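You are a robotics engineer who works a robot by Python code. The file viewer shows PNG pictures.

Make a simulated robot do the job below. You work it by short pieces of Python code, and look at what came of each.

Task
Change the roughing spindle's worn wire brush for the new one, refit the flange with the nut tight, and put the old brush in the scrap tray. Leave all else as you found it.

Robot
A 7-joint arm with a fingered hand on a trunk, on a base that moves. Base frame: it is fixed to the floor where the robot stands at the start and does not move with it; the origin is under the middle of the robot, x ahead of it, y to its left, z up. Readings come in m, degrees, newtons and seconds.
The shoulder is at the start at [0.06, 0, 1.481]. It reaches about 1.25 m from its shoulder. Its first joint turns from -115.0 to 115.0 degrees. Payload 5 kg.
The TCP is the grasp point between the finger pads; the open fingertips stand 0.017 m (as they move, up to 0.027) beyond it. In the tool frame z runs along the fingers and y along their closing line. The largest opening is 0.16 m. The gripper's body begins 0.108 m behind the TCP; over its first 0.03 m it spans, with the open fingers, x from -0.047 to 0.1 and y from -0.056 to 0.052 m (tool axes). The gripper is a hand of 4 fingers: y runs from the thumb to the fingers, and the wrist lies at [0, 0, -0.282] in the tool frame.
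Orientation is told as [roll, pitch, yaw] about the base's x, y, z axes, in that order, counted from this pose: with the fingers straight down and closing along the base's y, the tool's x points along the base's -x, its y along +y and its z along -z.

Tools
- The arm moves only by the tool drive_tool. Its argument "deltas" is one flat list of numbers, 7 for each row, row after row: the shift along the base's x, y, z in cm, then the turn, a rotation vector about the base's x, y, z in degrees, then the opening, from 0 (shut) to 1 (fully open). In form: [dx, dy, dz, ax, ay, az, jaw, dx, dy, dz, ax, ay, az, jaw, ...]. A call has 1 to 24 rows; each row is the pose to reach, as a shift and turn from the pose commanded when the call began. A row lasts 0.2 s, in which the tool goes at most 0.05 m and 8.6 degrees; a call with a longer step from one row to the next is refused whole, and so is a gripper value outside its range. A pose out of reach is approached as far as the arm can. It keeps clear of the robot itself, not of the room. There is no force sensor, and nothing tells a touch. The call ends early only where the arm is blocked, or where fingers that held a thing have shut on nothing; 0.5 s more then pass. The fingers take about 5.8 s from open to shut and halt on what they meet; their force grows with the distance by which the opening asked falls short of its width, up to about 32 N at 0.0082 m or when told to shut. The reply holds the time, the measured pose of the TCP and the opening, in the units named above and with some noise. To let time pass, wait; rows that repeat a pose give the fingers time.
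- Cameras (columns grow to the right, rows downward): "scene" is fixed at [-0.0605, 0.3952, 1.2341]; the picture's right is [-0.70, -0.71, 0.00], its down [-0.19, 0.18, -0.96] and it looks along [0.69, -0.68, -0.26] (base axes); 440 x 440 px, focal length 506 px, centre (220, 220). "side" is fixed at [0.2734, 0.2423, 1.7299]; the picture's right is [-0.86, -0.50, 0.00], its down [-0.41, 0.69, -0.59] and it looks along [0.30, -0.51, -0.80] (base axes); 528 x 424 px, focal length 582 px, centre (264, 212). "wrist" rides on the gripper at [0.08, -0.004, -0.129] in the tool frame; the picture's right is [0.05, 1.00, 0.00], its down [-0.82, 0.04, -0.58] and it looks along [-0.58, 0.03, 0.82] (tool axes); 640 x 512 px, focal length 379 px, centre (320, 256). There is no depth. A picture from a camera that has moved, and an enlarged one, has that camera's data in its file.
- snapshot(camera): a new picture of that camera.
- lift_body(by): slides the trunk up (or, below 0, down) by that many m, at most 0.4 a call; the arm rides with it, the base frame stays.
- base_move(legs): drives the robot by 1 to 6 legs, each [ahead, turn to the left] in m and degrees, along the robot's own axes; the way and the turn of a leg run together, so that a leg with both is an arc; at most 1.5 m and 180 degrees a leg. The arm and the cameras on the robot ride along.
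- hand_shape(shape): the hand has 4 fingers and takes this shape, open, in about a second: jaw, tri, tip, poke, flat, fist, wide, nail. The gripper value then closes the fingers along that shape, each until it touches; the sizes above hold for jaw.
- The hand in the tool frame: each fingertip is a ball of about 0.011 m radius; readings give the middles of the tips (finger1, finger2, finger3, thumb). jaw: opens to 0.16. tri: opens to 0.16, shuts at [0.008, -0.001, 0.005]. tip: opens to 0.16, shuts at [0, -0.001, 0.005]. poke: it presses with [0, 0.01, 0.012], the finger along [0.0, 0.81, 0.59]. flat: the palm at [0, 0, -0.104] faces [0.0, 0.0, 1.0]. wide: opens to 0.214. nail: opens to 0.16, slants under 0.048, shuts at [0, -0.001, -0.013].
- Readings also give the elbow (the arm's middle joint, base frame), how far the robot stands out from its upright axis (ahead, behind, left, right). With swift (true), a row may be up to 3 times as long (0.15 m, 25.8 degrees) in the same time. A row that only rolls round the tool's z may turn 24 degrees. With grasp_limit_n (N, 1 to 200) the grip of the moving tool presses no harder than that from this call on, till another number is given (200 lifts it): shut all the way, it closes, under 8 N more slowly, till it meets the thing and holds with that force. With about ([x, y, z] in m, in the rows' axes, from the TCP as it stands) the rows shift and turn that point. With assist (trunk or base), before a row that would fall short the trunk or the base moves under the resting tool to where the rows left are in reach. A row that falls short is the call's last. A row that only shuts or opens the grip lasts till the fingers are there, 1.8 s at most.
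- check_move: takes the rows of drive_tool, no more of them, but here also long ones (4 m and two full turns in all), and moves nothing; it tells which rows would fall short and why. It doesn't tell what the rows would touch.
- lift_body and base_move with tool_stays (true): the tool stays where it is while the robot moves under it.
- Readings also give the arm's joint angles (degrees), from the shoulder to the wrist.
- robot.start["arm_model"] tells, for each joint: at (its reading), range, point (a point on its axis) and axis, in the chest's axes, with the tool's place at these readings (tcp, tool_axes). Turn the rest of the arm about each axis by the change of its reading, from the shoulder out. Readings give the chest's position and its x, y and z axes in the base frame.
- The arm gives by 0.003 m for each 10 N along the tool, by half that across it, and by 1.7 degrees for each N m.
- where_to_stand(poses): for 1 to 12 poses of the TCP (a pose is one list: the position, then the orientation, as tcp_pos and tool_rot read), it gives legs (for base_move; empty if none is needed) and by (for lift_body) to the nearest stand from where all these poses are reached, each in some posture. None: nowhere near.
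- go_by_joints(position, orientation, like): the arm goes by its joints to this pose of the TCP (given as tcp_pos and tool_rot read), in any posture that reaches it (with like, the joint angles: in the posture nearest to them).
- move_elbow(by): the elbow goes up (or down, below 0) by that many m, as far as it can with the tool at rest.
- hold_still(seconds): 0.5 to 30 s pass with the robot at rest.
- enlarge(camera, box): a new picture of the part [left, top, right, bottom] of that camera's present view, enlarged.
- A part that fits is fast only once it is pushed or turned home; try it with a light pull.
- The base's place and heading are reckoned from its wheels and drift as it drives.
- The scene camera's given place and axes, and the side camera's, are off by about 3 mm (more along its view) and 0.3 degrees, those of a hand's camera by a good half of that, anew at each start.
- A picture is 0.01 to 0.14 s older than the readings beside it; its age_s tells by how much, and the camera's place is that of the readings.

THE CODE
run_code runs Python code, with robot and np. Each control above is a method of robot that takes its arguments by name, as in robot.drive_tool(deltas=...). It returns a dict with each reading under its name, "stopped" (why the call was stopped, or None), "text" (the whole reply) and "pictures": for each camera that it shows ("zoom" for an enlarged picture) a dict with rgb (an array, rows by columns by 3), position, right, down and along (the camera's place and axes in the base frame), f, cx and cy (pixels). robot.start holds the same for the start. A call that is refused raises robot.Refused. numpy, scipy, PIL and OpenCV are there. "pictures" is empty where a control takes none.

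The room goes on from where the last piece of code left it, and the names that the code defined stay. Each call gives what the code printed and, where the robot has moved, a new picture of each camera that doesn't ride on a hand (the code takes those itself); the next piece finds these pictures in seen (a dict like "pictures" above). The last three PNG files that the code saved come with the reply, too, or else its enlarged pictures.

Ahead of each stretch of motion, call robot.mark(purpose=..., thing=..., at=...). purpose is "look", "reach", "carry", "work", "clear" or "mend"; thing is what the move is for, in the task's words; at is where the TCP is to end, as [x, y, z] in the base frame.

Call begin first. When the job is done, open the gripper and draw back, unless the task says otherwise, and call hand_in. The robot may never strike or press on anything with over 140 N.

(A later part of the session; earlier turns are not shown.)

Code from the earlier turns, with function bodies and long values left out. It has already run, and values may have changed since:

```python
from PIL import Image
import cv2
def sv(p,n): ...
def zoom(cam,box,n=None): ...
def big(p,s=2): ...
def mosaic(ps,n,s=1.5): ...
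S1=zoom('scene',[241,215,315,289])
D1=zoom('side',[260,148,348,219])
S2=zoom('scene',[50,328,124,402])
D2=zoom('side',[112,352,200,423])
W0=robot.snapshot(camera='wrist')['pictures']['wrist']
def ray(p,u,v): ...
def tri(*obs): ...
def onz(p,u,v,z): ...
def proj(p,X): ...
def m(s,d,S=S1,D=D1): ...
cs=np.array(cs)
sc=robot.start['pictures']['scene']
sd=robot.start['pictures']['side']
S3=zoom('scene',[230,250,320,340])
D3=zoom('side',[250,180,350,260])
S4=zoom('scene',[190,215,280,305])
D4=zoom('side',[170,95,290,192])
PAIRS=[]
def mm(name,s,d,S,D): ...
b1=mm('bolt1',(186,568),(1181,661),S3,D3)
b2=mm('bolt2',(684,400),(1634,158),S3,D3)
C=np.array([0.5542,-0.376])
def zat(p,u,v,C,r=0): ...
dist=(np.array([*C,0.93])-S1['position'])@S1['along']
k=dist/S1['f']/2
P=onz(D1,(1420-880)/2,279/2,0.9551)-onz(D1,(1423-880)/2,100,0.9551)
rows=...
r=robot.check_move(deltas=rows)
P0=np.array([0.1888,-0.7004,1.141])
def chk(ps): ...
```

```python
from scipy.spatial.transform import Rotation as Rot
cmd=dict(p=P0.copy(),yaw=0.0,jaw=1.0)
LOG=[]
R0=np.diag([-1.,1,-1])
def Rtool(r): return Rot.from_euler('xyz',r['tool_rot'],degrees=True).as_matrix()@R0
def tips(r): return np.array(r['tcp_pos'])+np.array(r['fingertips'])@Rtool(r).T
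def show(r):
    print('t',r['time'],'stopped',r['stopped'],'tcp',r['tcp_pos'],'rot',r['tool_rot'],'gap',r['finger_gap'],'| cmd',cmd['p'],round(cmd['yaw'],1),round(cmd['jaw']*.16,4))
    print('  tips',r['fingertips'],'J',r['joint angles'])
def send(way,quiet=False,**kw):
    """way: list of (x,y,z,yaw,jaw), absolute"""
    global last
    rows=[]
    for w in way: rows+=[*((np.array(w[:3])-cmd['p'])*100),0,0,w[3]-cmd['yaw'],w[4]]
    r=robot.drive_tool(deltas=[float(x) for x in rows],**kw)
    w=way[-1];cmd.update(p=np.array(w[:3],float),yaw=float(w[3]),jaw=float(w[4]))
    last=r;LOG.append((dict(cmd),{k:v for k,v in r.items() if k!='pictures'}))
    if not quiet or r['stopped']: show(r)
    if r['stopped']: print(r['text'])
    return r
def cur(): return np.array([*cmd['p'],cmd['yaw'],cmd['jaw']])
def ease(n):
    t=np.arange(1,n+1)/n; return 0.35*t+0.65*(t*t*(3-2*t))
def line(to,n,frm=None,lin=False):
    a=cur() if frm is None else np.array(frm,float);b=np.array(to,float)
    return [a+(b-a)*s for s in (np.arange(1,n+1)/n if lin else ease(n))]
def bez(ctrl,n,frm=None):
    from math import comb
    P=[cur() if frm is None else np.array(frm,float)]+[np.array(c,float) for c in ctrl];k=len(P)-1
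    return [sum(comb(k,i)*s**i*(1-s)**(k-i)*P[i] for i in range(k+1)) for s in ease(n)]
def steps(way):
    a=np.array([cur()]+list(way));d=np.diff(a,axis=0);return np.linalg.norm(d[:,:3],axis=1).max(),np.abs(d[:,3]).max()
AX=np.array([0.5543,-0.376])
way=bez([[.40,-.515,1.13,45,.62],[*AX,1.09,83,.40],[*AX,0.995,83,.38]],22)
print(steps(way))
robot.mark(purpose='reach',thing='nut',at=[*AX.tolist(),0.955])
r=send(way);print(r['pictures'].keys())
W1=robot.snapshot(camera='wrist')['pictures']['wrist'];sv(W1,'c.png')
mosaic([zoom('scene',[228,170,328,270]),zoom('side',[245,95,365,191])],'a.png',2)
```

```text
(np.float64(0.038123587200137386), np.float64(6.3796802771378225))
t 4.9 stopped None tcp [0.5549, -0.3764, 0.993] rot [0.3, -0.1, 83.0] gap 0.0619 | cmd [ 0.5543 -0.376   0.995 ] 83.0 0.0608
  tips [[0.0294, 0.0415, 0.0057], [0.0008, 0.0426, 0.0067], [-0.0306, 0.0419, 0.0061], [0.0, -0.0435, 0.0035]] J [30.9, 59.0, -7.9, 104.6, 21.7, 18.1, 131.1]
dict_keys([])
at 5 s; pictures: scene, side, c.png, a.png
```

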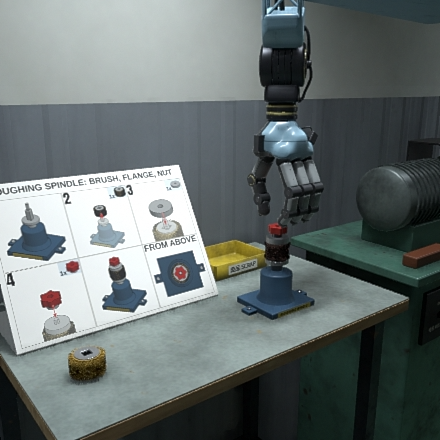

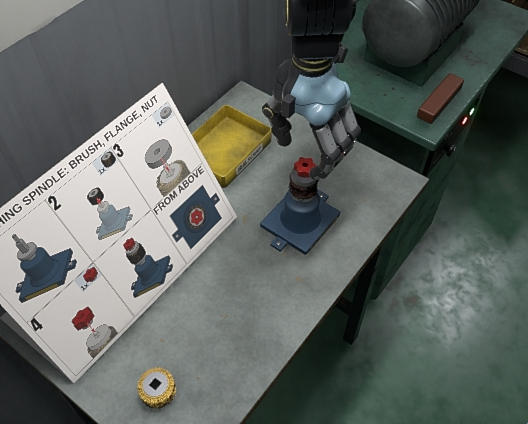

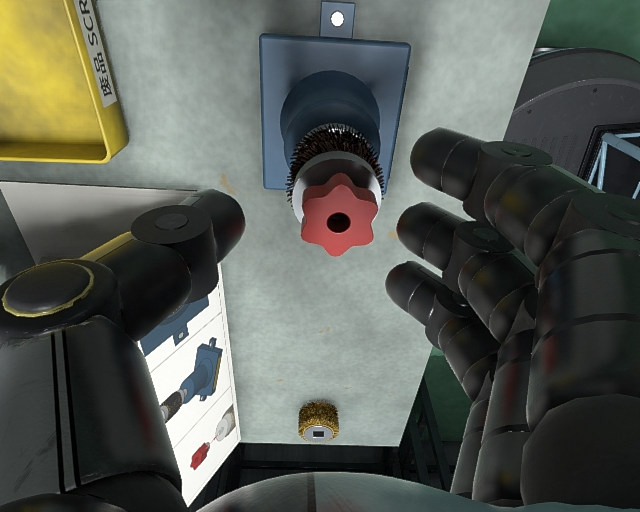

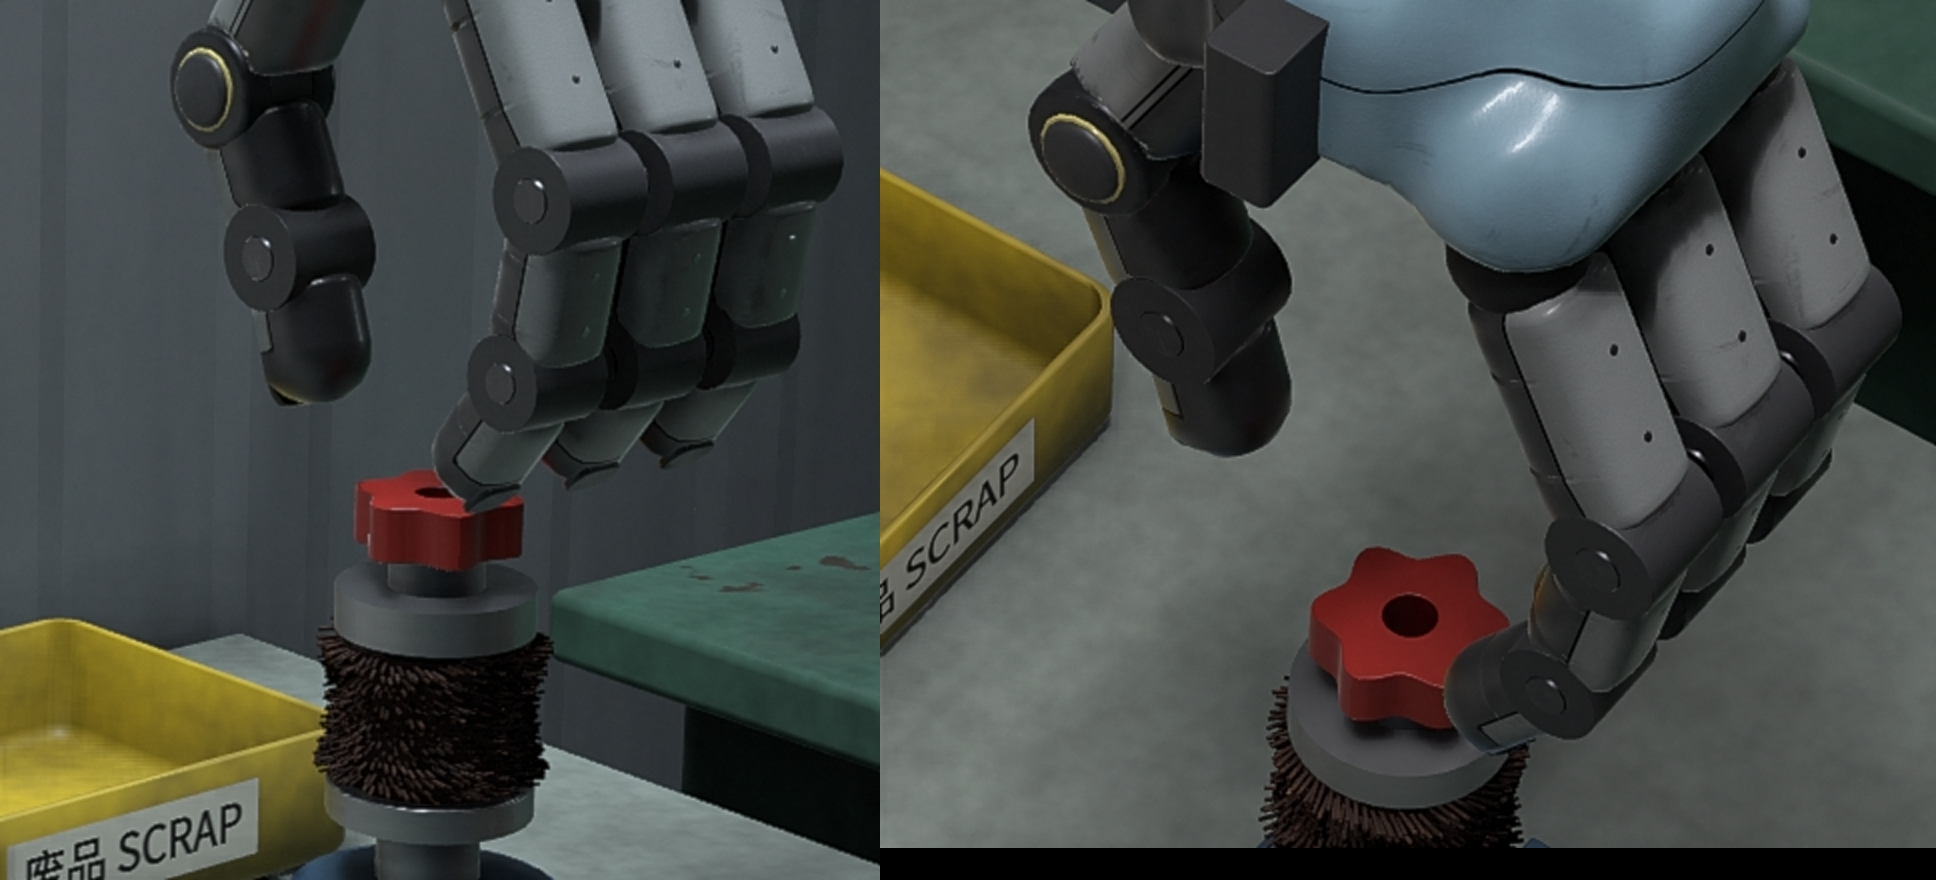

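```python
for i in range(4):
    w=robot.snapshot(camera='wrist')['pictures']['wrist'];print(w['position'],w['along'],w['right'])
Wa=zoom('wrist',[265,140,415,260]);Wb=zoom('wrist',[265,0,415,120]);Wc=zoom('wrist',[265,380,372,466])
mosaic([Wa,Wb],'a.png',1.5);mosaic([Wc],'b.png',1.5)
im=big(W1,2)
T=tips(last)
for t in T:
    u=proj(W1,t);d=(t-W1['position'])@W1['along'];cv2.circle(im,tuple(int(x) for x in u*2),int(2*W1['f']*.011/d),(0,255,0),1)
for X in ([*AX,0.9545],b1,b2,cs.mean(0)):
    cv2.drawMarker(im,tuple(int(x) for x in proj(W1,X)*2),(0,255,255),cv2.MARKER_CROSS,12,1)
Image.fromarray(im).save('c.png')
```

```text
[ 0.5504 -0.4565  1.1229] [ 0.0356  0.5776 -0.8156] [-0.9977  0.0682  0.0048]
[ 0.5504 -0.4565  1.1229] [ 0.0356  0.5776 -0.8156] [-0.9977  0.0682  0.0048]
[ 0.5504 -0.4565  1.1229] [ 0.0356  0.5776 -0.8156] [-0.9977  0.0682  0.0048]
[ 0.5504 -0.4565  1.1229] [ 0.0356  0.5776 -0.8156] [-0.9977  0.0682  0.0048]
at 5 s; pictures: a.png, b.png, c.png
```

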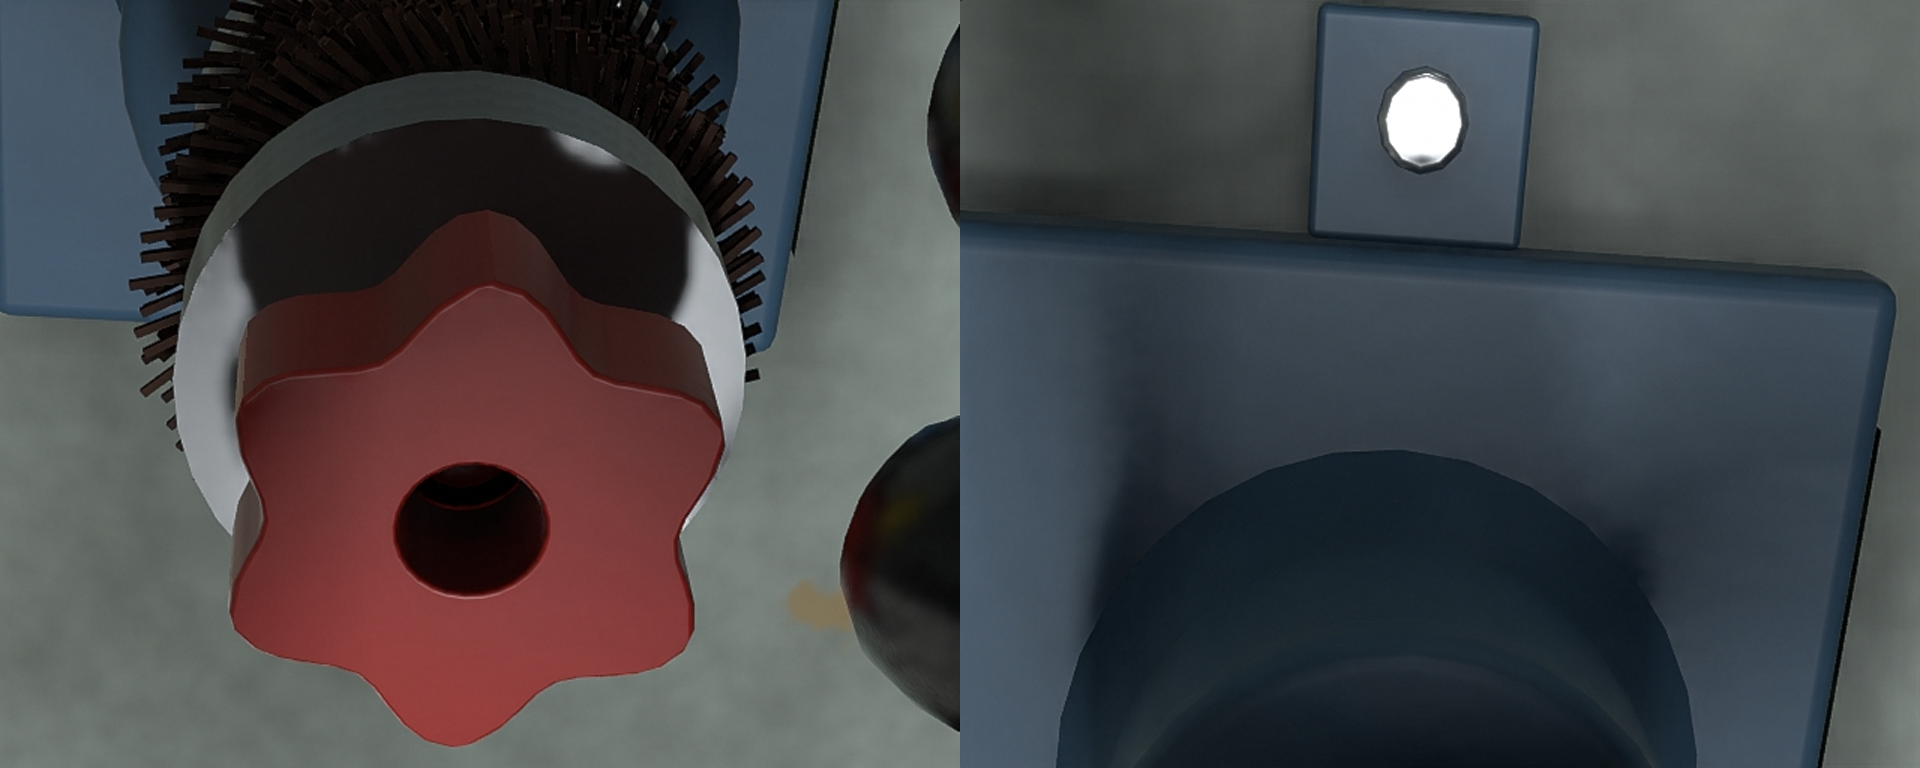

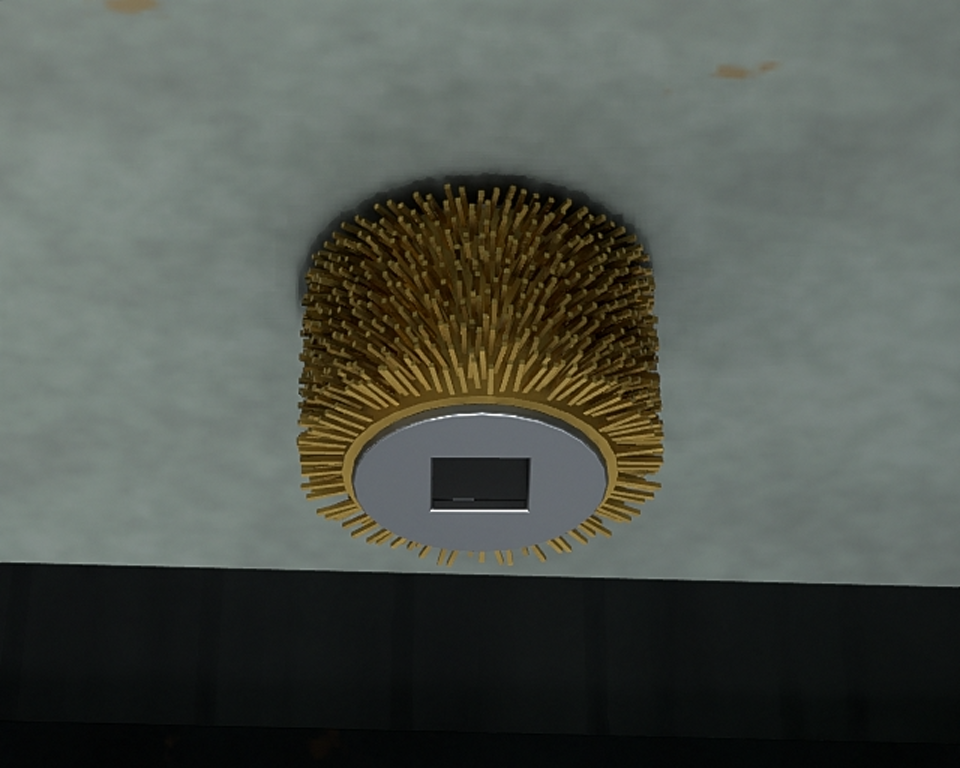

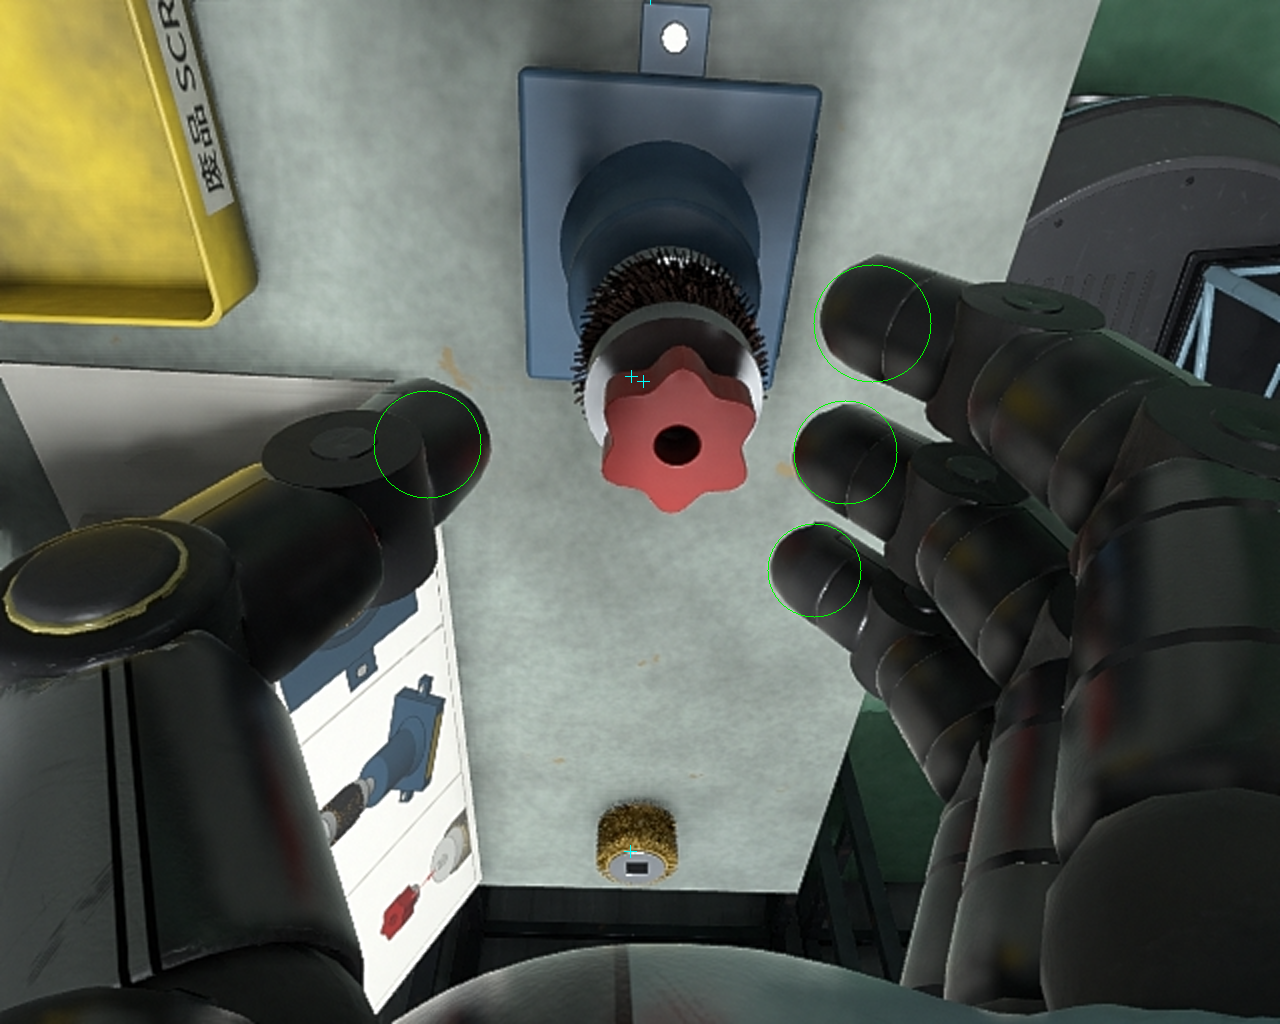

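```python
Wd=zoom('wrist',[40,40,190,160]);sv(Wd,'a.png')
S5=zoom('scene',[240,165,314,239]);D5=zoom('side',[258,105,350,179]);mosaic([S5,D5],'b.png',2)
We=zoom('wrist',[330,380,480,500]);mosaic([Wd,We],'a.png',1.5)
S6=zoom('scene',[366,260,440,334]);D6=zoom('side',[384,143,472,214]);mosaic([S6,D6],'c.png',2)
print(Wa['f'],Wa['cx'],Wa['cy'])
```

```text
1618.5 234.7 494.9
at 5 s; pictures: b.png, a.png, c.png
```

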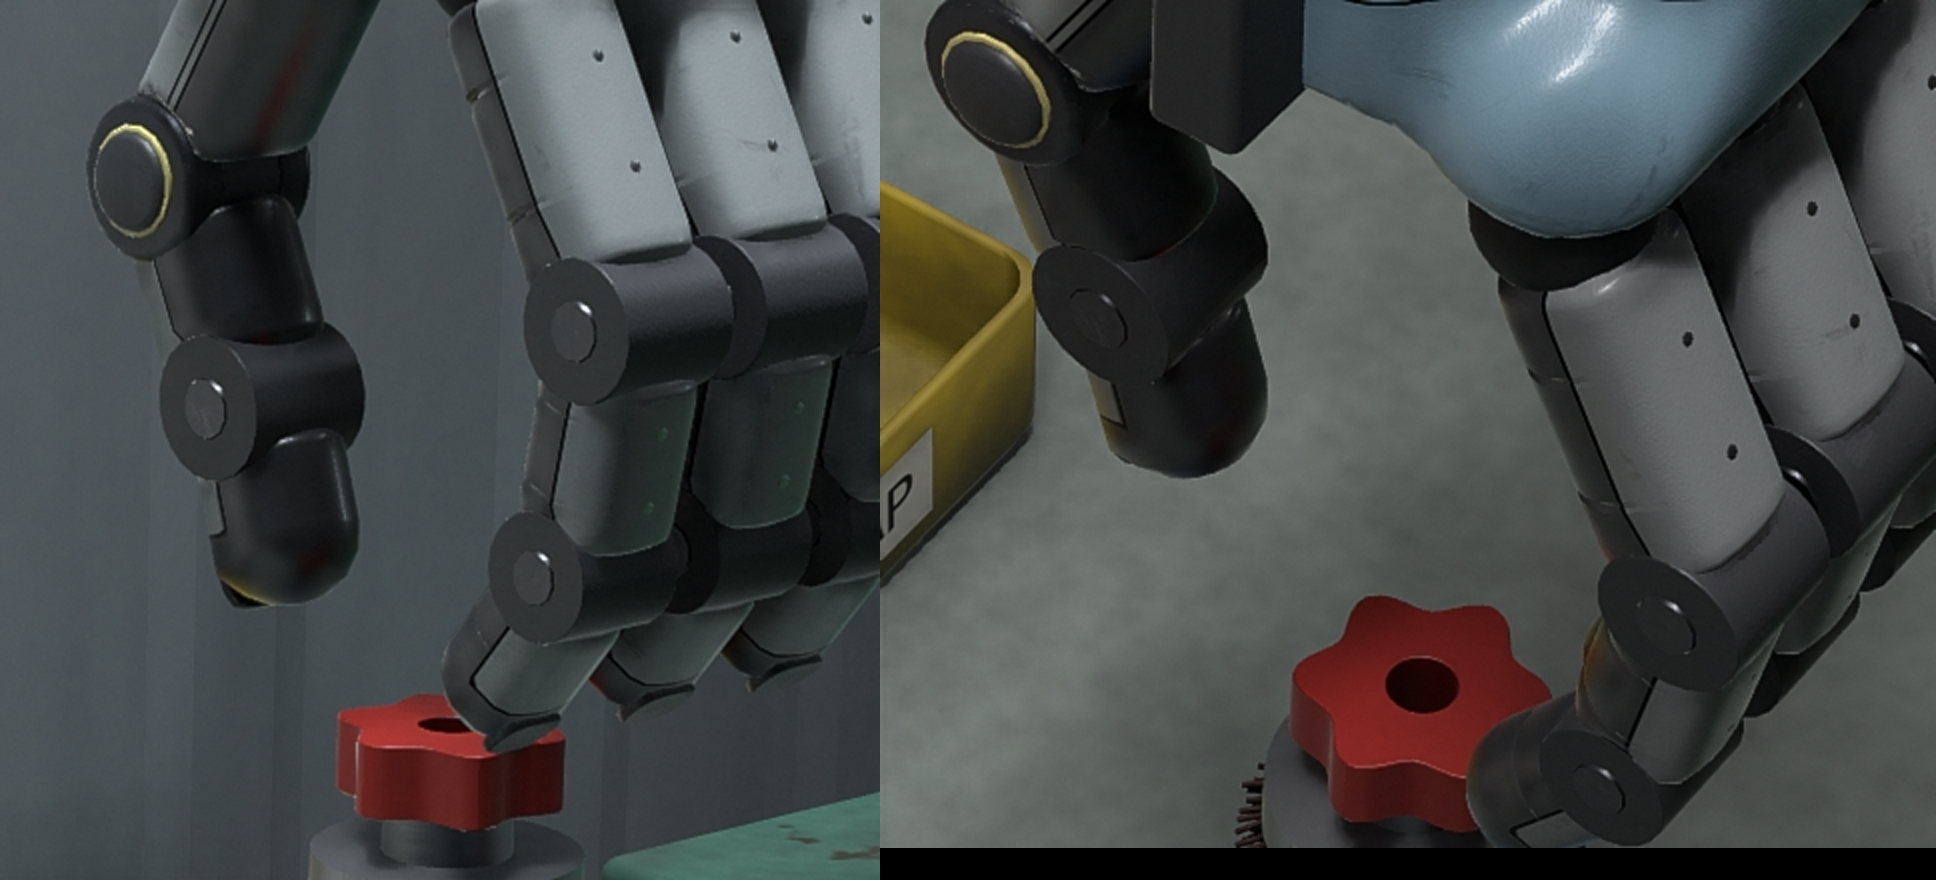

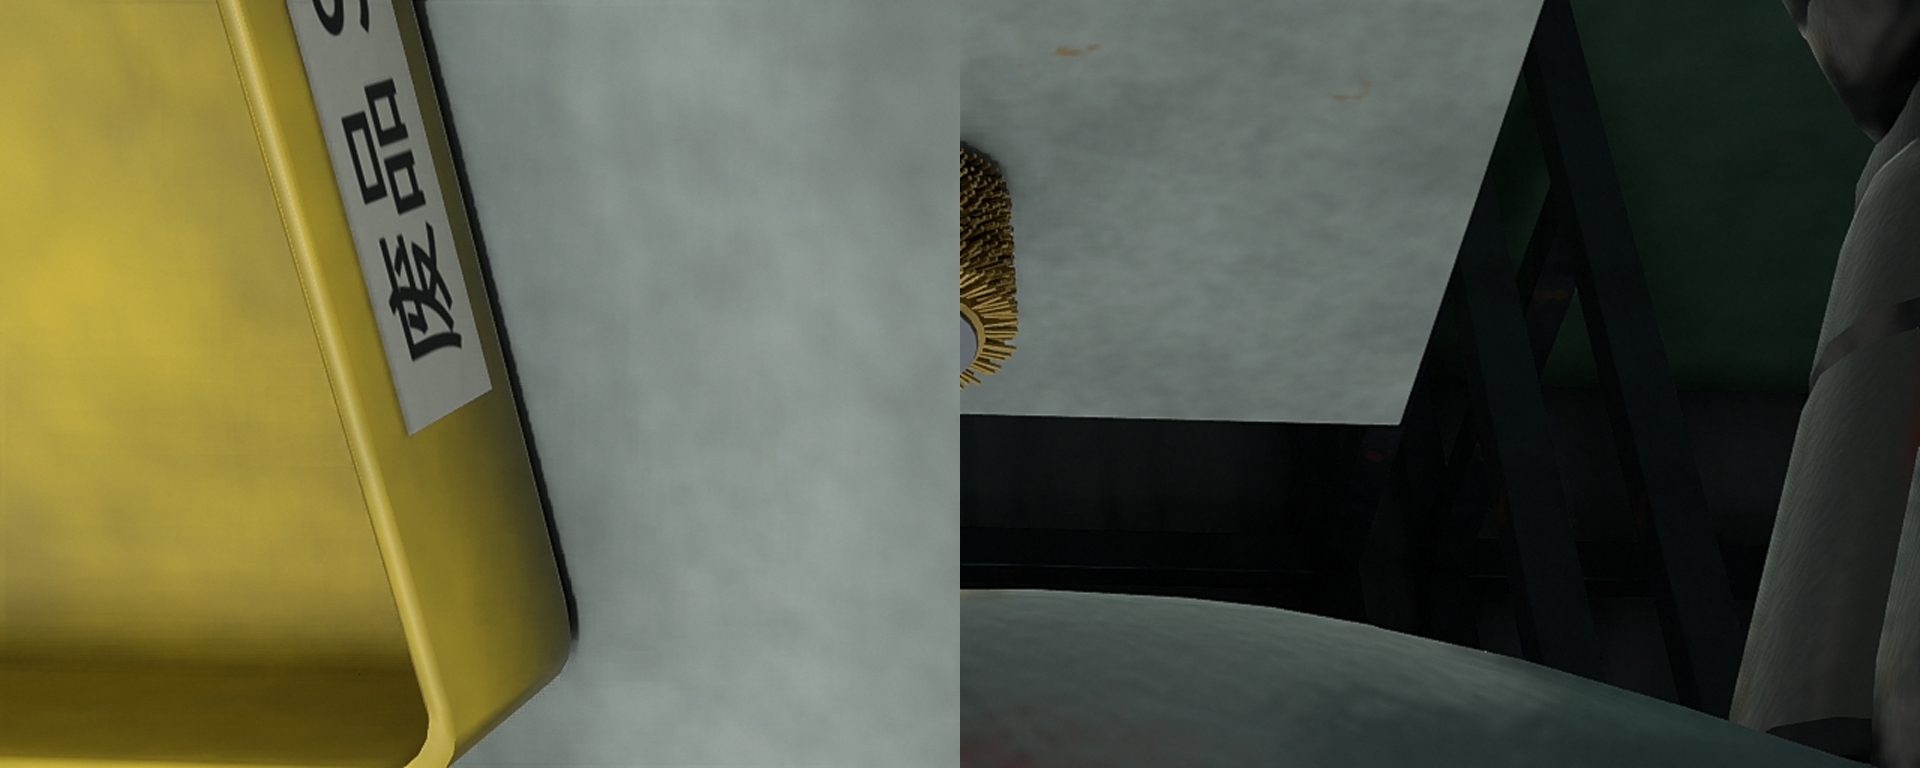

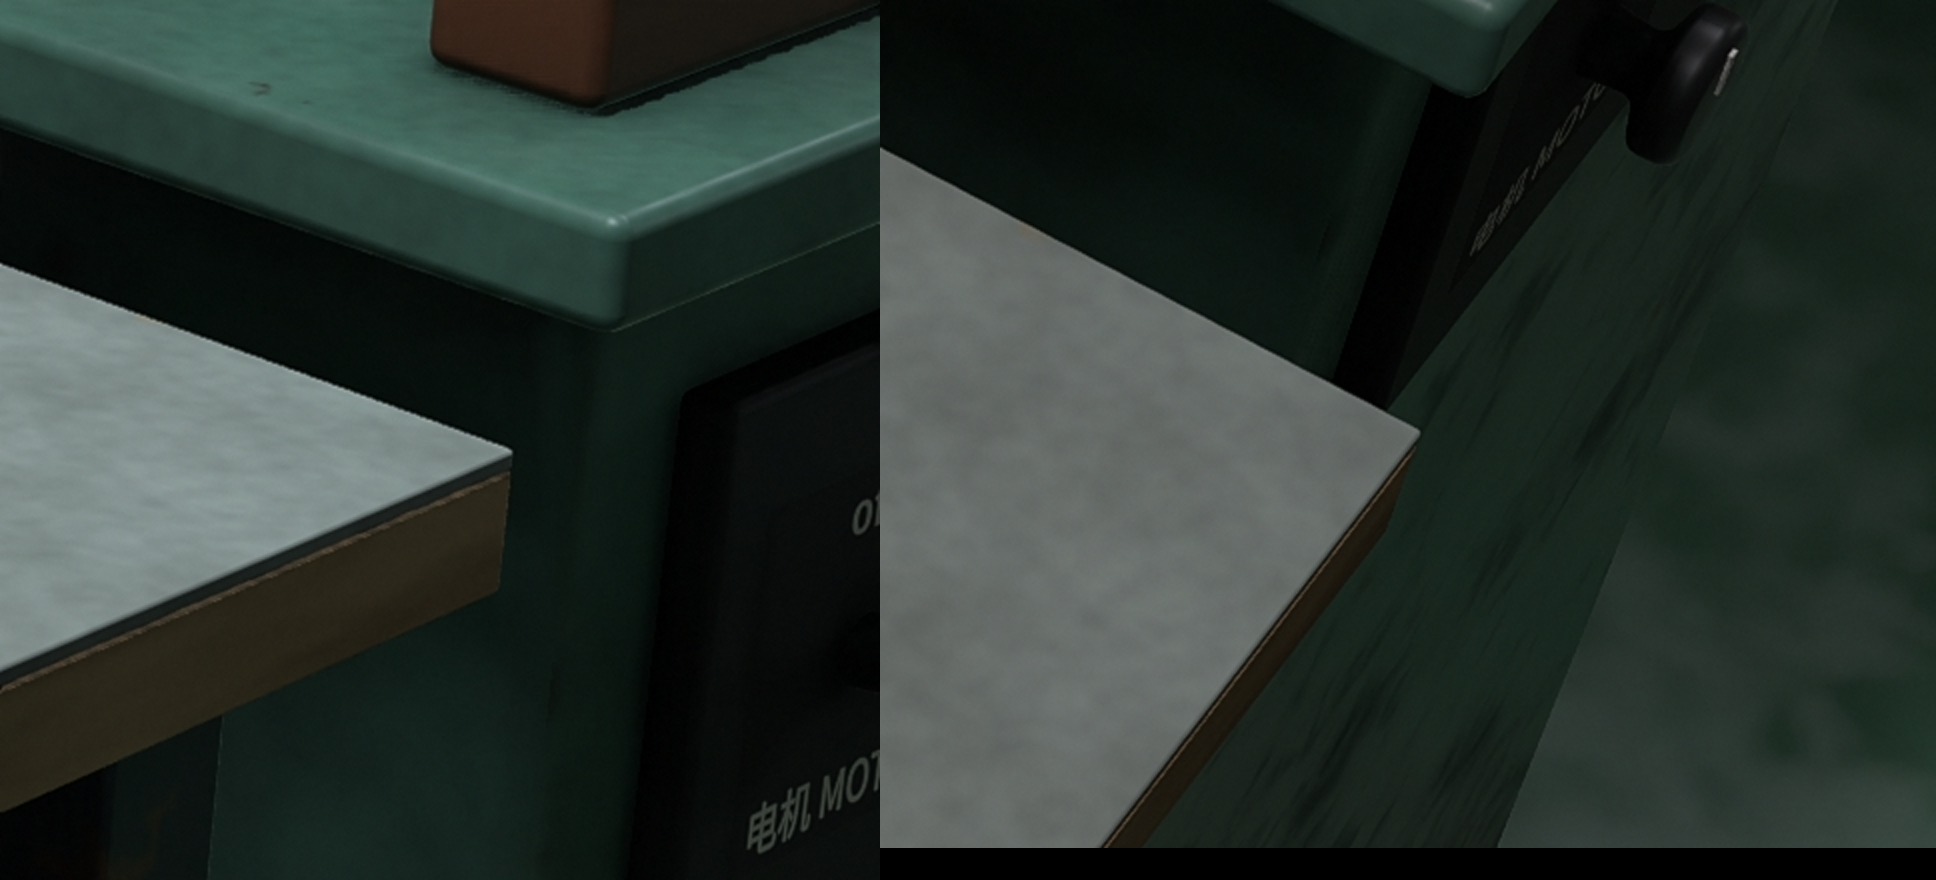

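```python
from scipy.optimize import least_squares
OBS=[]  # (point, pic, u, v, sigma_px)
def ob(n,p,u,v,s=1.0): OBS.append((n,p,u,v,s))
for n,a,b in PAIRS:
    if n in('stain','tray near','tray far'): continue
    ob(n,*a);ob(n,*b)
ob('nut',Wa,471/1.5,529/1.5);ob('bolt2',Wb,(1424-960)/1.5,121/1.5,1.5)
for i,(u,v) in enumerate([(430,511),(431,457),(530,458),(529,512)]): ob('sq%d'%i,Wc,u/1.5,v/1.5)
ob('label a',Wd,410/1.5,436/1.5);ob('label d',Wd,492/1.5,388/1.5);ob('label d',S4,379/2,588/2);ob('label d',D4,(1467-880)/2,704/2)
ob('tc',S6,513/2,453/2);ob('tc',D6,(1420-880)/2,432/2);ob('tc',W0,390,214,1.5);ob('bolt2',W0,467.5,312,1.0)
for n,s,d in [('h1',(205,409),(1098,318)),('h2',(573,332),(1665,626)),('h3',(533,578),(1598,788)),('h4',(599,56),(1688,339)),('h5',(635,166),(1732,452)),('h6',(736,37),(1812,208)),('h7',(772,146),(1855,321))]:
    ob(n,S5,s[0]/2,s[1]/2);ob(n,D5,(d[0]-880)/2,d[1]/2)
def camname(p):
    if np.allclose(p['position'],sc['position']): return 'scene'
    if np.allclose(p['position'],sd['position']): return 'side'
    return 'wrist'
def corr(p,e):
    M=np.array([p['right'],p['down'],p['along']]).T
    U,_,Vt=np.linalg.svd(M);M=U@Vt
    M2=M@Rot.from_rotvec(np.radians(e[3:6])).as_matrix()
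    q=dict(p);q.update(position=np.array(p['position'])+M@e[:3]*1e-3,right=M2[:,0],down=M2[:,1],along=M2[:,2]);return q
EXTRA=[lambda P:[(P['bolt1'][2]-P['bolt2'][2])/.0002,*(((P['bolt1']+P['bolt2'])/2-P['nut'])[:2]/.0003),(P['label a'][2]-P['label b'][2])/.0003]]
def key(p): return tuple(np.round(p['position'],4))+tuple(np.round(p['along'],4))
def BA():
    global CAL,PT,SHOT
    names=sorted({o[0] for o in OBS});shots=sorted({key(o[1]) for o in OBS if camname(o[1])=='wrist'})
    X0=np.array([tri(*[o[1:4] for o in OBS if o[0]==n])[0] for n in names])
    cn=[camname(o[1]) for o in OBS];ks=[key(o[1]) for o in OBS]
    sig=dict(scene=np.array([3,3,6,.3,.3,.3]),side=np.array([3,3,6,.3,.3,.3]),wrist=np.array([1.7,1.7,2.5,.17,.17,.17]));ss=np.array([.5,.5,.5,.1,.1,.1])
    def unpack(x):
        C=dict(scene=x[:6],side=x[6:12],wrist=x[12:18]);k=18+6*len(shots)
        return C,{s:x[18+6*i:24+6*i] for i,s in enumerate(shots)},dict(zip(names,X0+x[k:].reshape(-1,3)*1e-3))
    def f(x):
        C,Sx,P=unpack(x);r=[];cache={}
        for (n,p,u,v,s),c,k in zip(OBS,cn,ks):
            if id(p) not in cache: cache[id(p)]=corr(p,C[c]+(Sx[k] if c=='wrist' else 0))
            r+=list((proj(cache[id(p)],P[n])-[u,v])/s)
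        for c in C: r+=list(C[c]/sig[c])
        for s in Sx: r+=list(Sx[s]/ss)
        for e in EXTRA: r+=list(e(P))
        return np.array(r)
    o=least_squares(f,np.zeros(18+6*len(shots)+3*len(names)),method='lm')
    CAL,SHOT,PT=unpack(o.x);cov=np.linalg.inv(o.jac.T@o.jac);sdv=np.sqrt(np.diag(cov))
    print('cost',2*o.cost,'n',len(o.fun)-len(o.x));print(CAL);print(list(SHOT.values()))
    for i,n in enumerate(names):
        if n[0]!='h': print(n,PT[n],sdv[18+6*len(shots)+3*i:][:3].round(1))
    print('big res',[(OBS[i][0],cn[i],o.fun[2*i:2*i+2].round(1)) for i in range(len(OBS)) if np.abs(o.fun[2*i:2*i+2]).max()>2])
def cc(p):
    c=camname(p);return corr(p,CAL[c]+(SHOT.get(key(p),0) if c=='wrist' else 0))
BA()
def drawtips(p,r,s=2):
    im=big(p,s);q=cc(p)
    for t in tips(r):
        u=proj(q,t);d=(t-q['position'])@q['along'];cv2.circle(im,tuple(int(x) for x in u*s),int(s*q['f']*.011/d),(0,255,0),1)
    return im
def hs(ims,n):
    h=max(i.shape[0] for i in ims);Image.fromarray(np.hstack([np.pad(i,((0,h-i.shape[0]),(0,0),(0,0))) for i in ims])).save(n)
hs([drawtips(S5,last,1.3),drawtips(D5,last,1.3),drawtips(W1,last,1.2)],'a.png')
```

```text
cost 9.55385675469025 n 44
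{'scene': array([ 0.8445, -2.2058, -3.6933,  0.398 ,  0.0772, -0.0053]), 'side': array([-1.5274,  0.5522,  0.9247, -0.1511,  0.0569,  0.0837]), 'wrist': array([ 0.6781,  0.0389,  1.6503, -0.0977,  0.0584,  0.0031])}
[array([-0.0082,  0.0861, -0.0205, -0.0391,  0.0076,  0.0029]), array([ 0.0669, -0.0827,  0.0865,  0.0053,  0.0126, -0.0019])]
bolt1 [ 0.5555 -0.2933  0.8104] [1.5 1.3 2.4]
bolt2 [ 0.5371 -0.4359  0.8104] [1.4 1.4 2.4]
label a [ 0.7104 -0.3935  0.8321] [1.9 1.5 2.5]
label b [ 0.7008 -0.4826  0.8321] [1.9 1.7 2.5]
label c [ 0.7007 -0.4825  0.8104] [2.  1.9 2.7]
label d [ 0.7104 -0.3936  0.8102] [1.9 1.5 2.5]
lugbottom [ 0.5446 -0.2819  0.8011] [1.5 1.5 2.5]
nut [ 0.5462 -0.3646  0.9675] [1.4 1.3 2. ]
sq0 [0.5926 0.0562 0.8366] [1.7 2.1 2.3]
sq1 [0.5912 0.0408 0.8365] [1.6 2.1 2.3]
sq2 [0.5761 0.0424 0.8366] [1.6 2.  2.3]
sq3 [0.5772 0.0576 0.8367] [1.6 2.1 2.3]
tc [ 0.3666 -0.593   0.7989] [1.5 1.7 2.5]
big res []
at 5 s; pictures: none, as the robot has not moved
```

View /workdir/runs/start0/a.png

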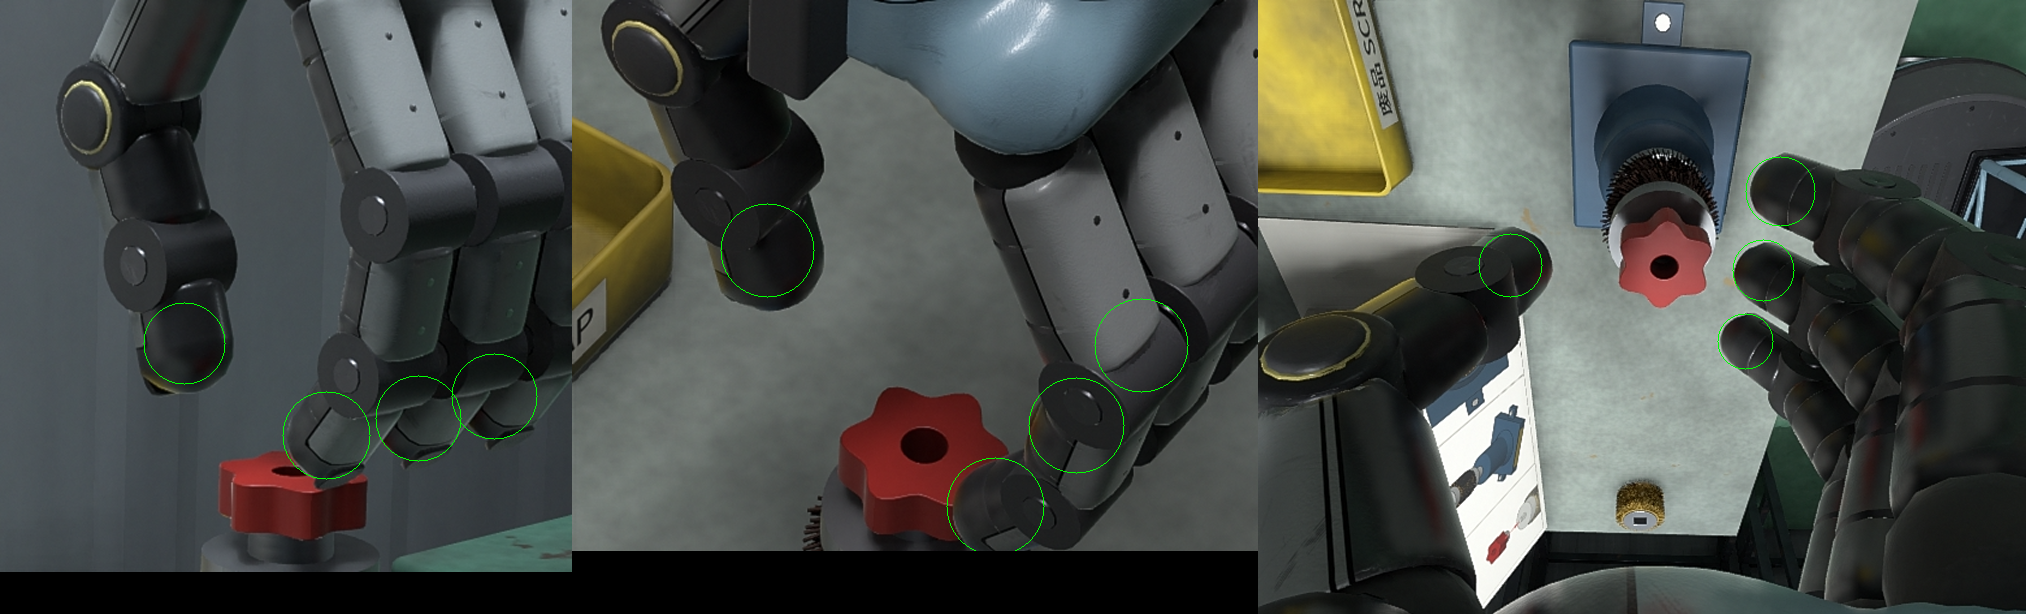

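```python
AX=PT['nut'][:2].copy()
robot.mark(purpose='reach',thing='nut',at=[*AX.tolist(),0.968])
r=send(bez([[*AX,0.99,83,.34],[*AX,0.969,83,.29]],6))
def wz(box=[250,170,400,290]): return zoom('wrist',box)
def three(n='a.png',sb=[241,203,315,277],db=[260,135,348,206],wb=[245,170,395,290],s=1.3):
    global Sx,Dx,Wx
    Sx,Dx,Wx=zoom('scene',sb),zoom('side',db),zoom('wrist',wb)
    hs([big(Sx,s),big(Dx,s),big(Wx,s*1.0)],n);return Sx,Dx,Wx
G0=three(s=1.25)
```

```text
t 6.6 stopped None tcp [0.5448, -0.3637, 0.9678] rot [0.3, -0.1, 83.0] gap 0.0466 | cmd [ 0.5462 -0.3646  0.969 ] 83.0 0.0464
  tips [[0.0298, 0.034, 0.0057], [-0.0001, 0.0345, 0.0063], [-0.0296, 0.0342, 0.0059], [-0.0006, -0.0363, 0.0042]] J [31.3, 61.1, -6.7, 105.4, 22.6, 15.0, 130.4]
at 7 s; pictures: scene, side
```

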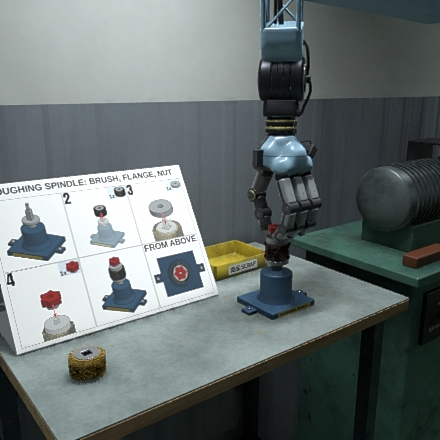

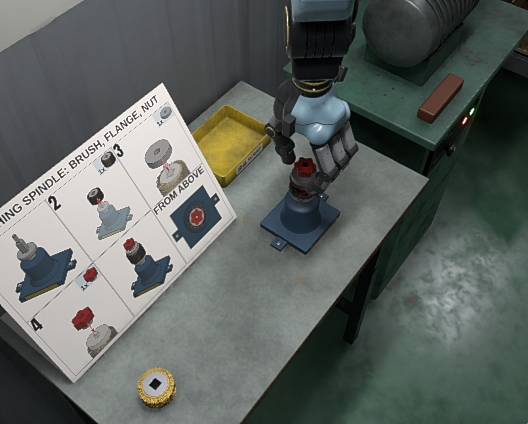

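```python
def three(n='a.png',sb=[241,203,315,277],db=[260,135,348,206],wb=[245,170,395,290],s=1.2):
    global Sx,Dx,Wx
    Sx,Dx,Wx=zoom('scene',sb),zoom('side',db),zoom('wrist',wb)
    hs([big(Sx,s),big(Dx,s),big(Wx,s)],n);return Sx,Dx,Wx
G0=three(wb=[220,130,420,290])
im=drawtips(Wx,last,2);Image.fromarray(im).save('b.png')
def redmask(p):
    a=np.asarray(p['rgb']).astype(float);a=cv2.GaussianBlur(a,(0,0),0.8)
    return (a[...,0]>1.6*a[...,1]+8)&(a[...,0]>1.6*a[...,2]+8)
AM=robot.start['arm_model']
def FK(q):
    T=np.eye(4)
    for i in range(7):
        R=Rot.from_rotvec(np.array(AM['axis'][i])/np.linalg.norm(AM['axis'][i])*np.radians(q[i]-AM['at'][i])).as_matrix();p=np.array(AM['point'][i])
        A=np.eye(4);A[:3,:3]=R;A[:3,3]=p-R@p;T=T@A
    return T[:3,:3]@np.array(AM['tcp'])+T[:3,3]
for c,l in LOG: print(FK(l['joint angles']),l['chest position'],l['tcp_pos'],l['robot x, y, heading'],l['trunk travel left (down, up)'])
```

```text
[ 0.5546 -0.3767 -0.4872] [-0.0011, -0.0015, 1.4815] [0.5549, -0.3764, 0.993] [0.0016, -0.0013, 0.1] [-0.836, 0.154]
[ 0.5461 -0.3643 -0.5131] [-0.0013, -0.0016, 1.4815] [0.5448, -0.3637, 0.9678] [0.0016, -0.0013, 0.1] [-0.836, 0.154]
at 7 s; pictures: a.png, b.png
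```

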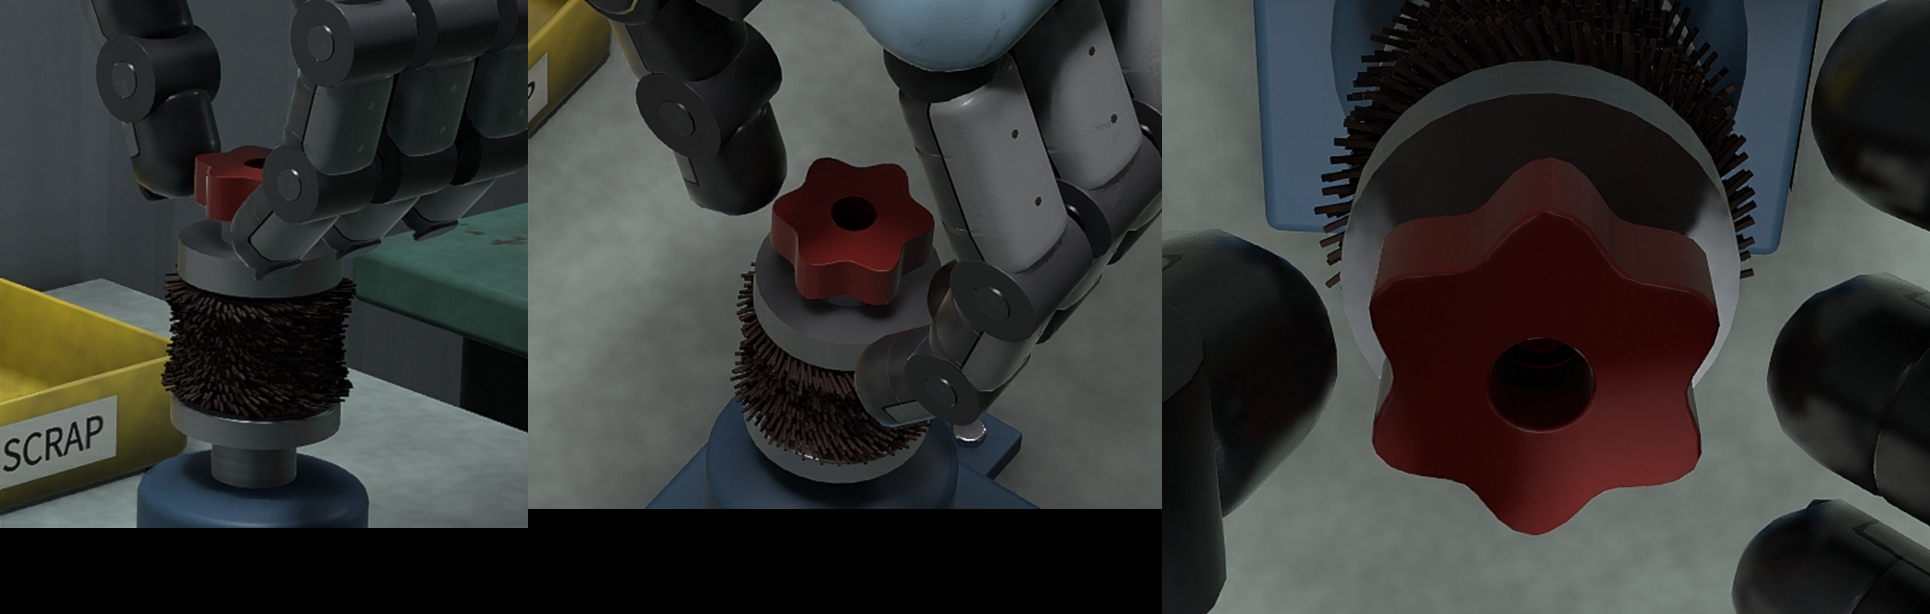

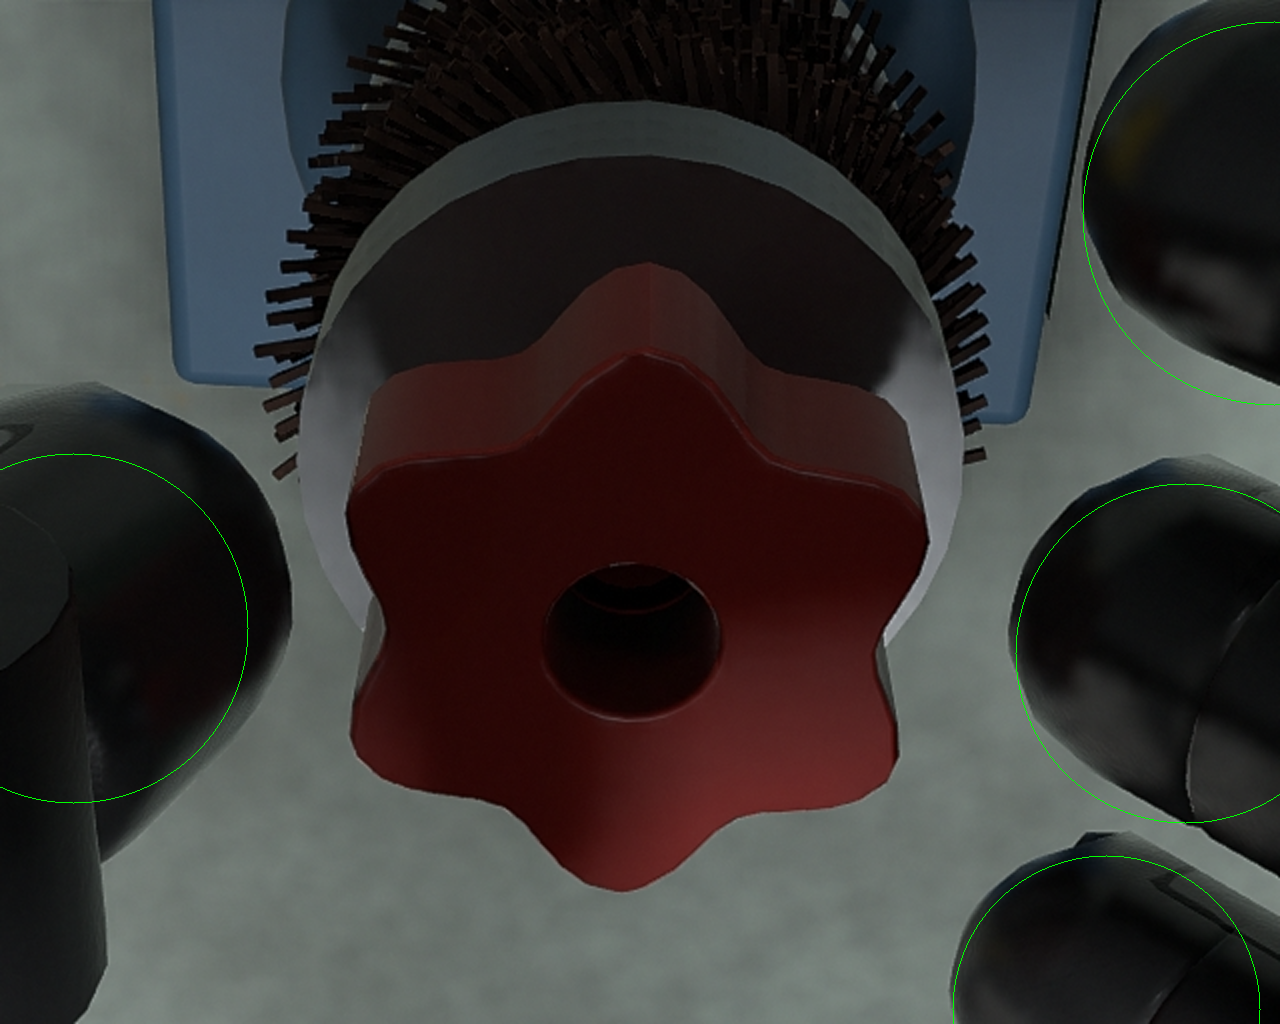

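```python
ob('nut',Wx,631/2,641/2)
# wrist camera in the tool frame
def toolcam(p,r):
    R=Rtool(r);q=dict(p);q.update(position=R.T@(np.array(p['position'])-r['tcp_pos']),right=R.T@p['right'],down=R.T@p['down'],along=R.T@p['along']);return q
for p,l in ((W0,robot.start),(W1,LOG[0][1]),(Wx,LOG[1][1])):
    q=toolcam(p,l);print(q['position'],q['right'],q['along'])
robot.mark(purpose='reach',thing='nut',at=[*AX.tolist(),0.968])
CX=np.array([0.5472,-0.3656])
r=send([[*CX,0.969,83,.24],[*CX,0.969,83,.13],[*CX,0.969,83,.13]])
G1=three(wb=[220,130,420,290])
```

```text
[ 0.0795 -0.004  -0.1273] [0.0497 0.9988 0.0012] [-0.5764  0.0278  0.8167]
[ 0.0798 -0.0046 -0.1301] [0.0539 0.9986 0.0003] [-0.5762  0.0308  0.8168]
[ 0.0812 -0.0061 -0.1282] [ 0.053   0.9986 -0.0021] [-0.5756  0.0322  0.8171]
t 8.5 stopped None tcp [0.5517, -0.3659, 0.9679] rot [0.3, -0.1, 83.0] gap 0.023 | cmd [ 0.5472 -0.3656  0.969 ] 83.0 0.0208
  tips [[0.03, 0.012, 0.0016], [-0.0002, 0.0266, 0.0069], [-0.0301, 0.0145, 0.002], [-0.0001, -0.0231, 0.0043]] J [31.0, 61.2, -7.0, 104.8, 22.7, 15.6, 130.6]
at 8 s; pictures: scene, side, a.png
```

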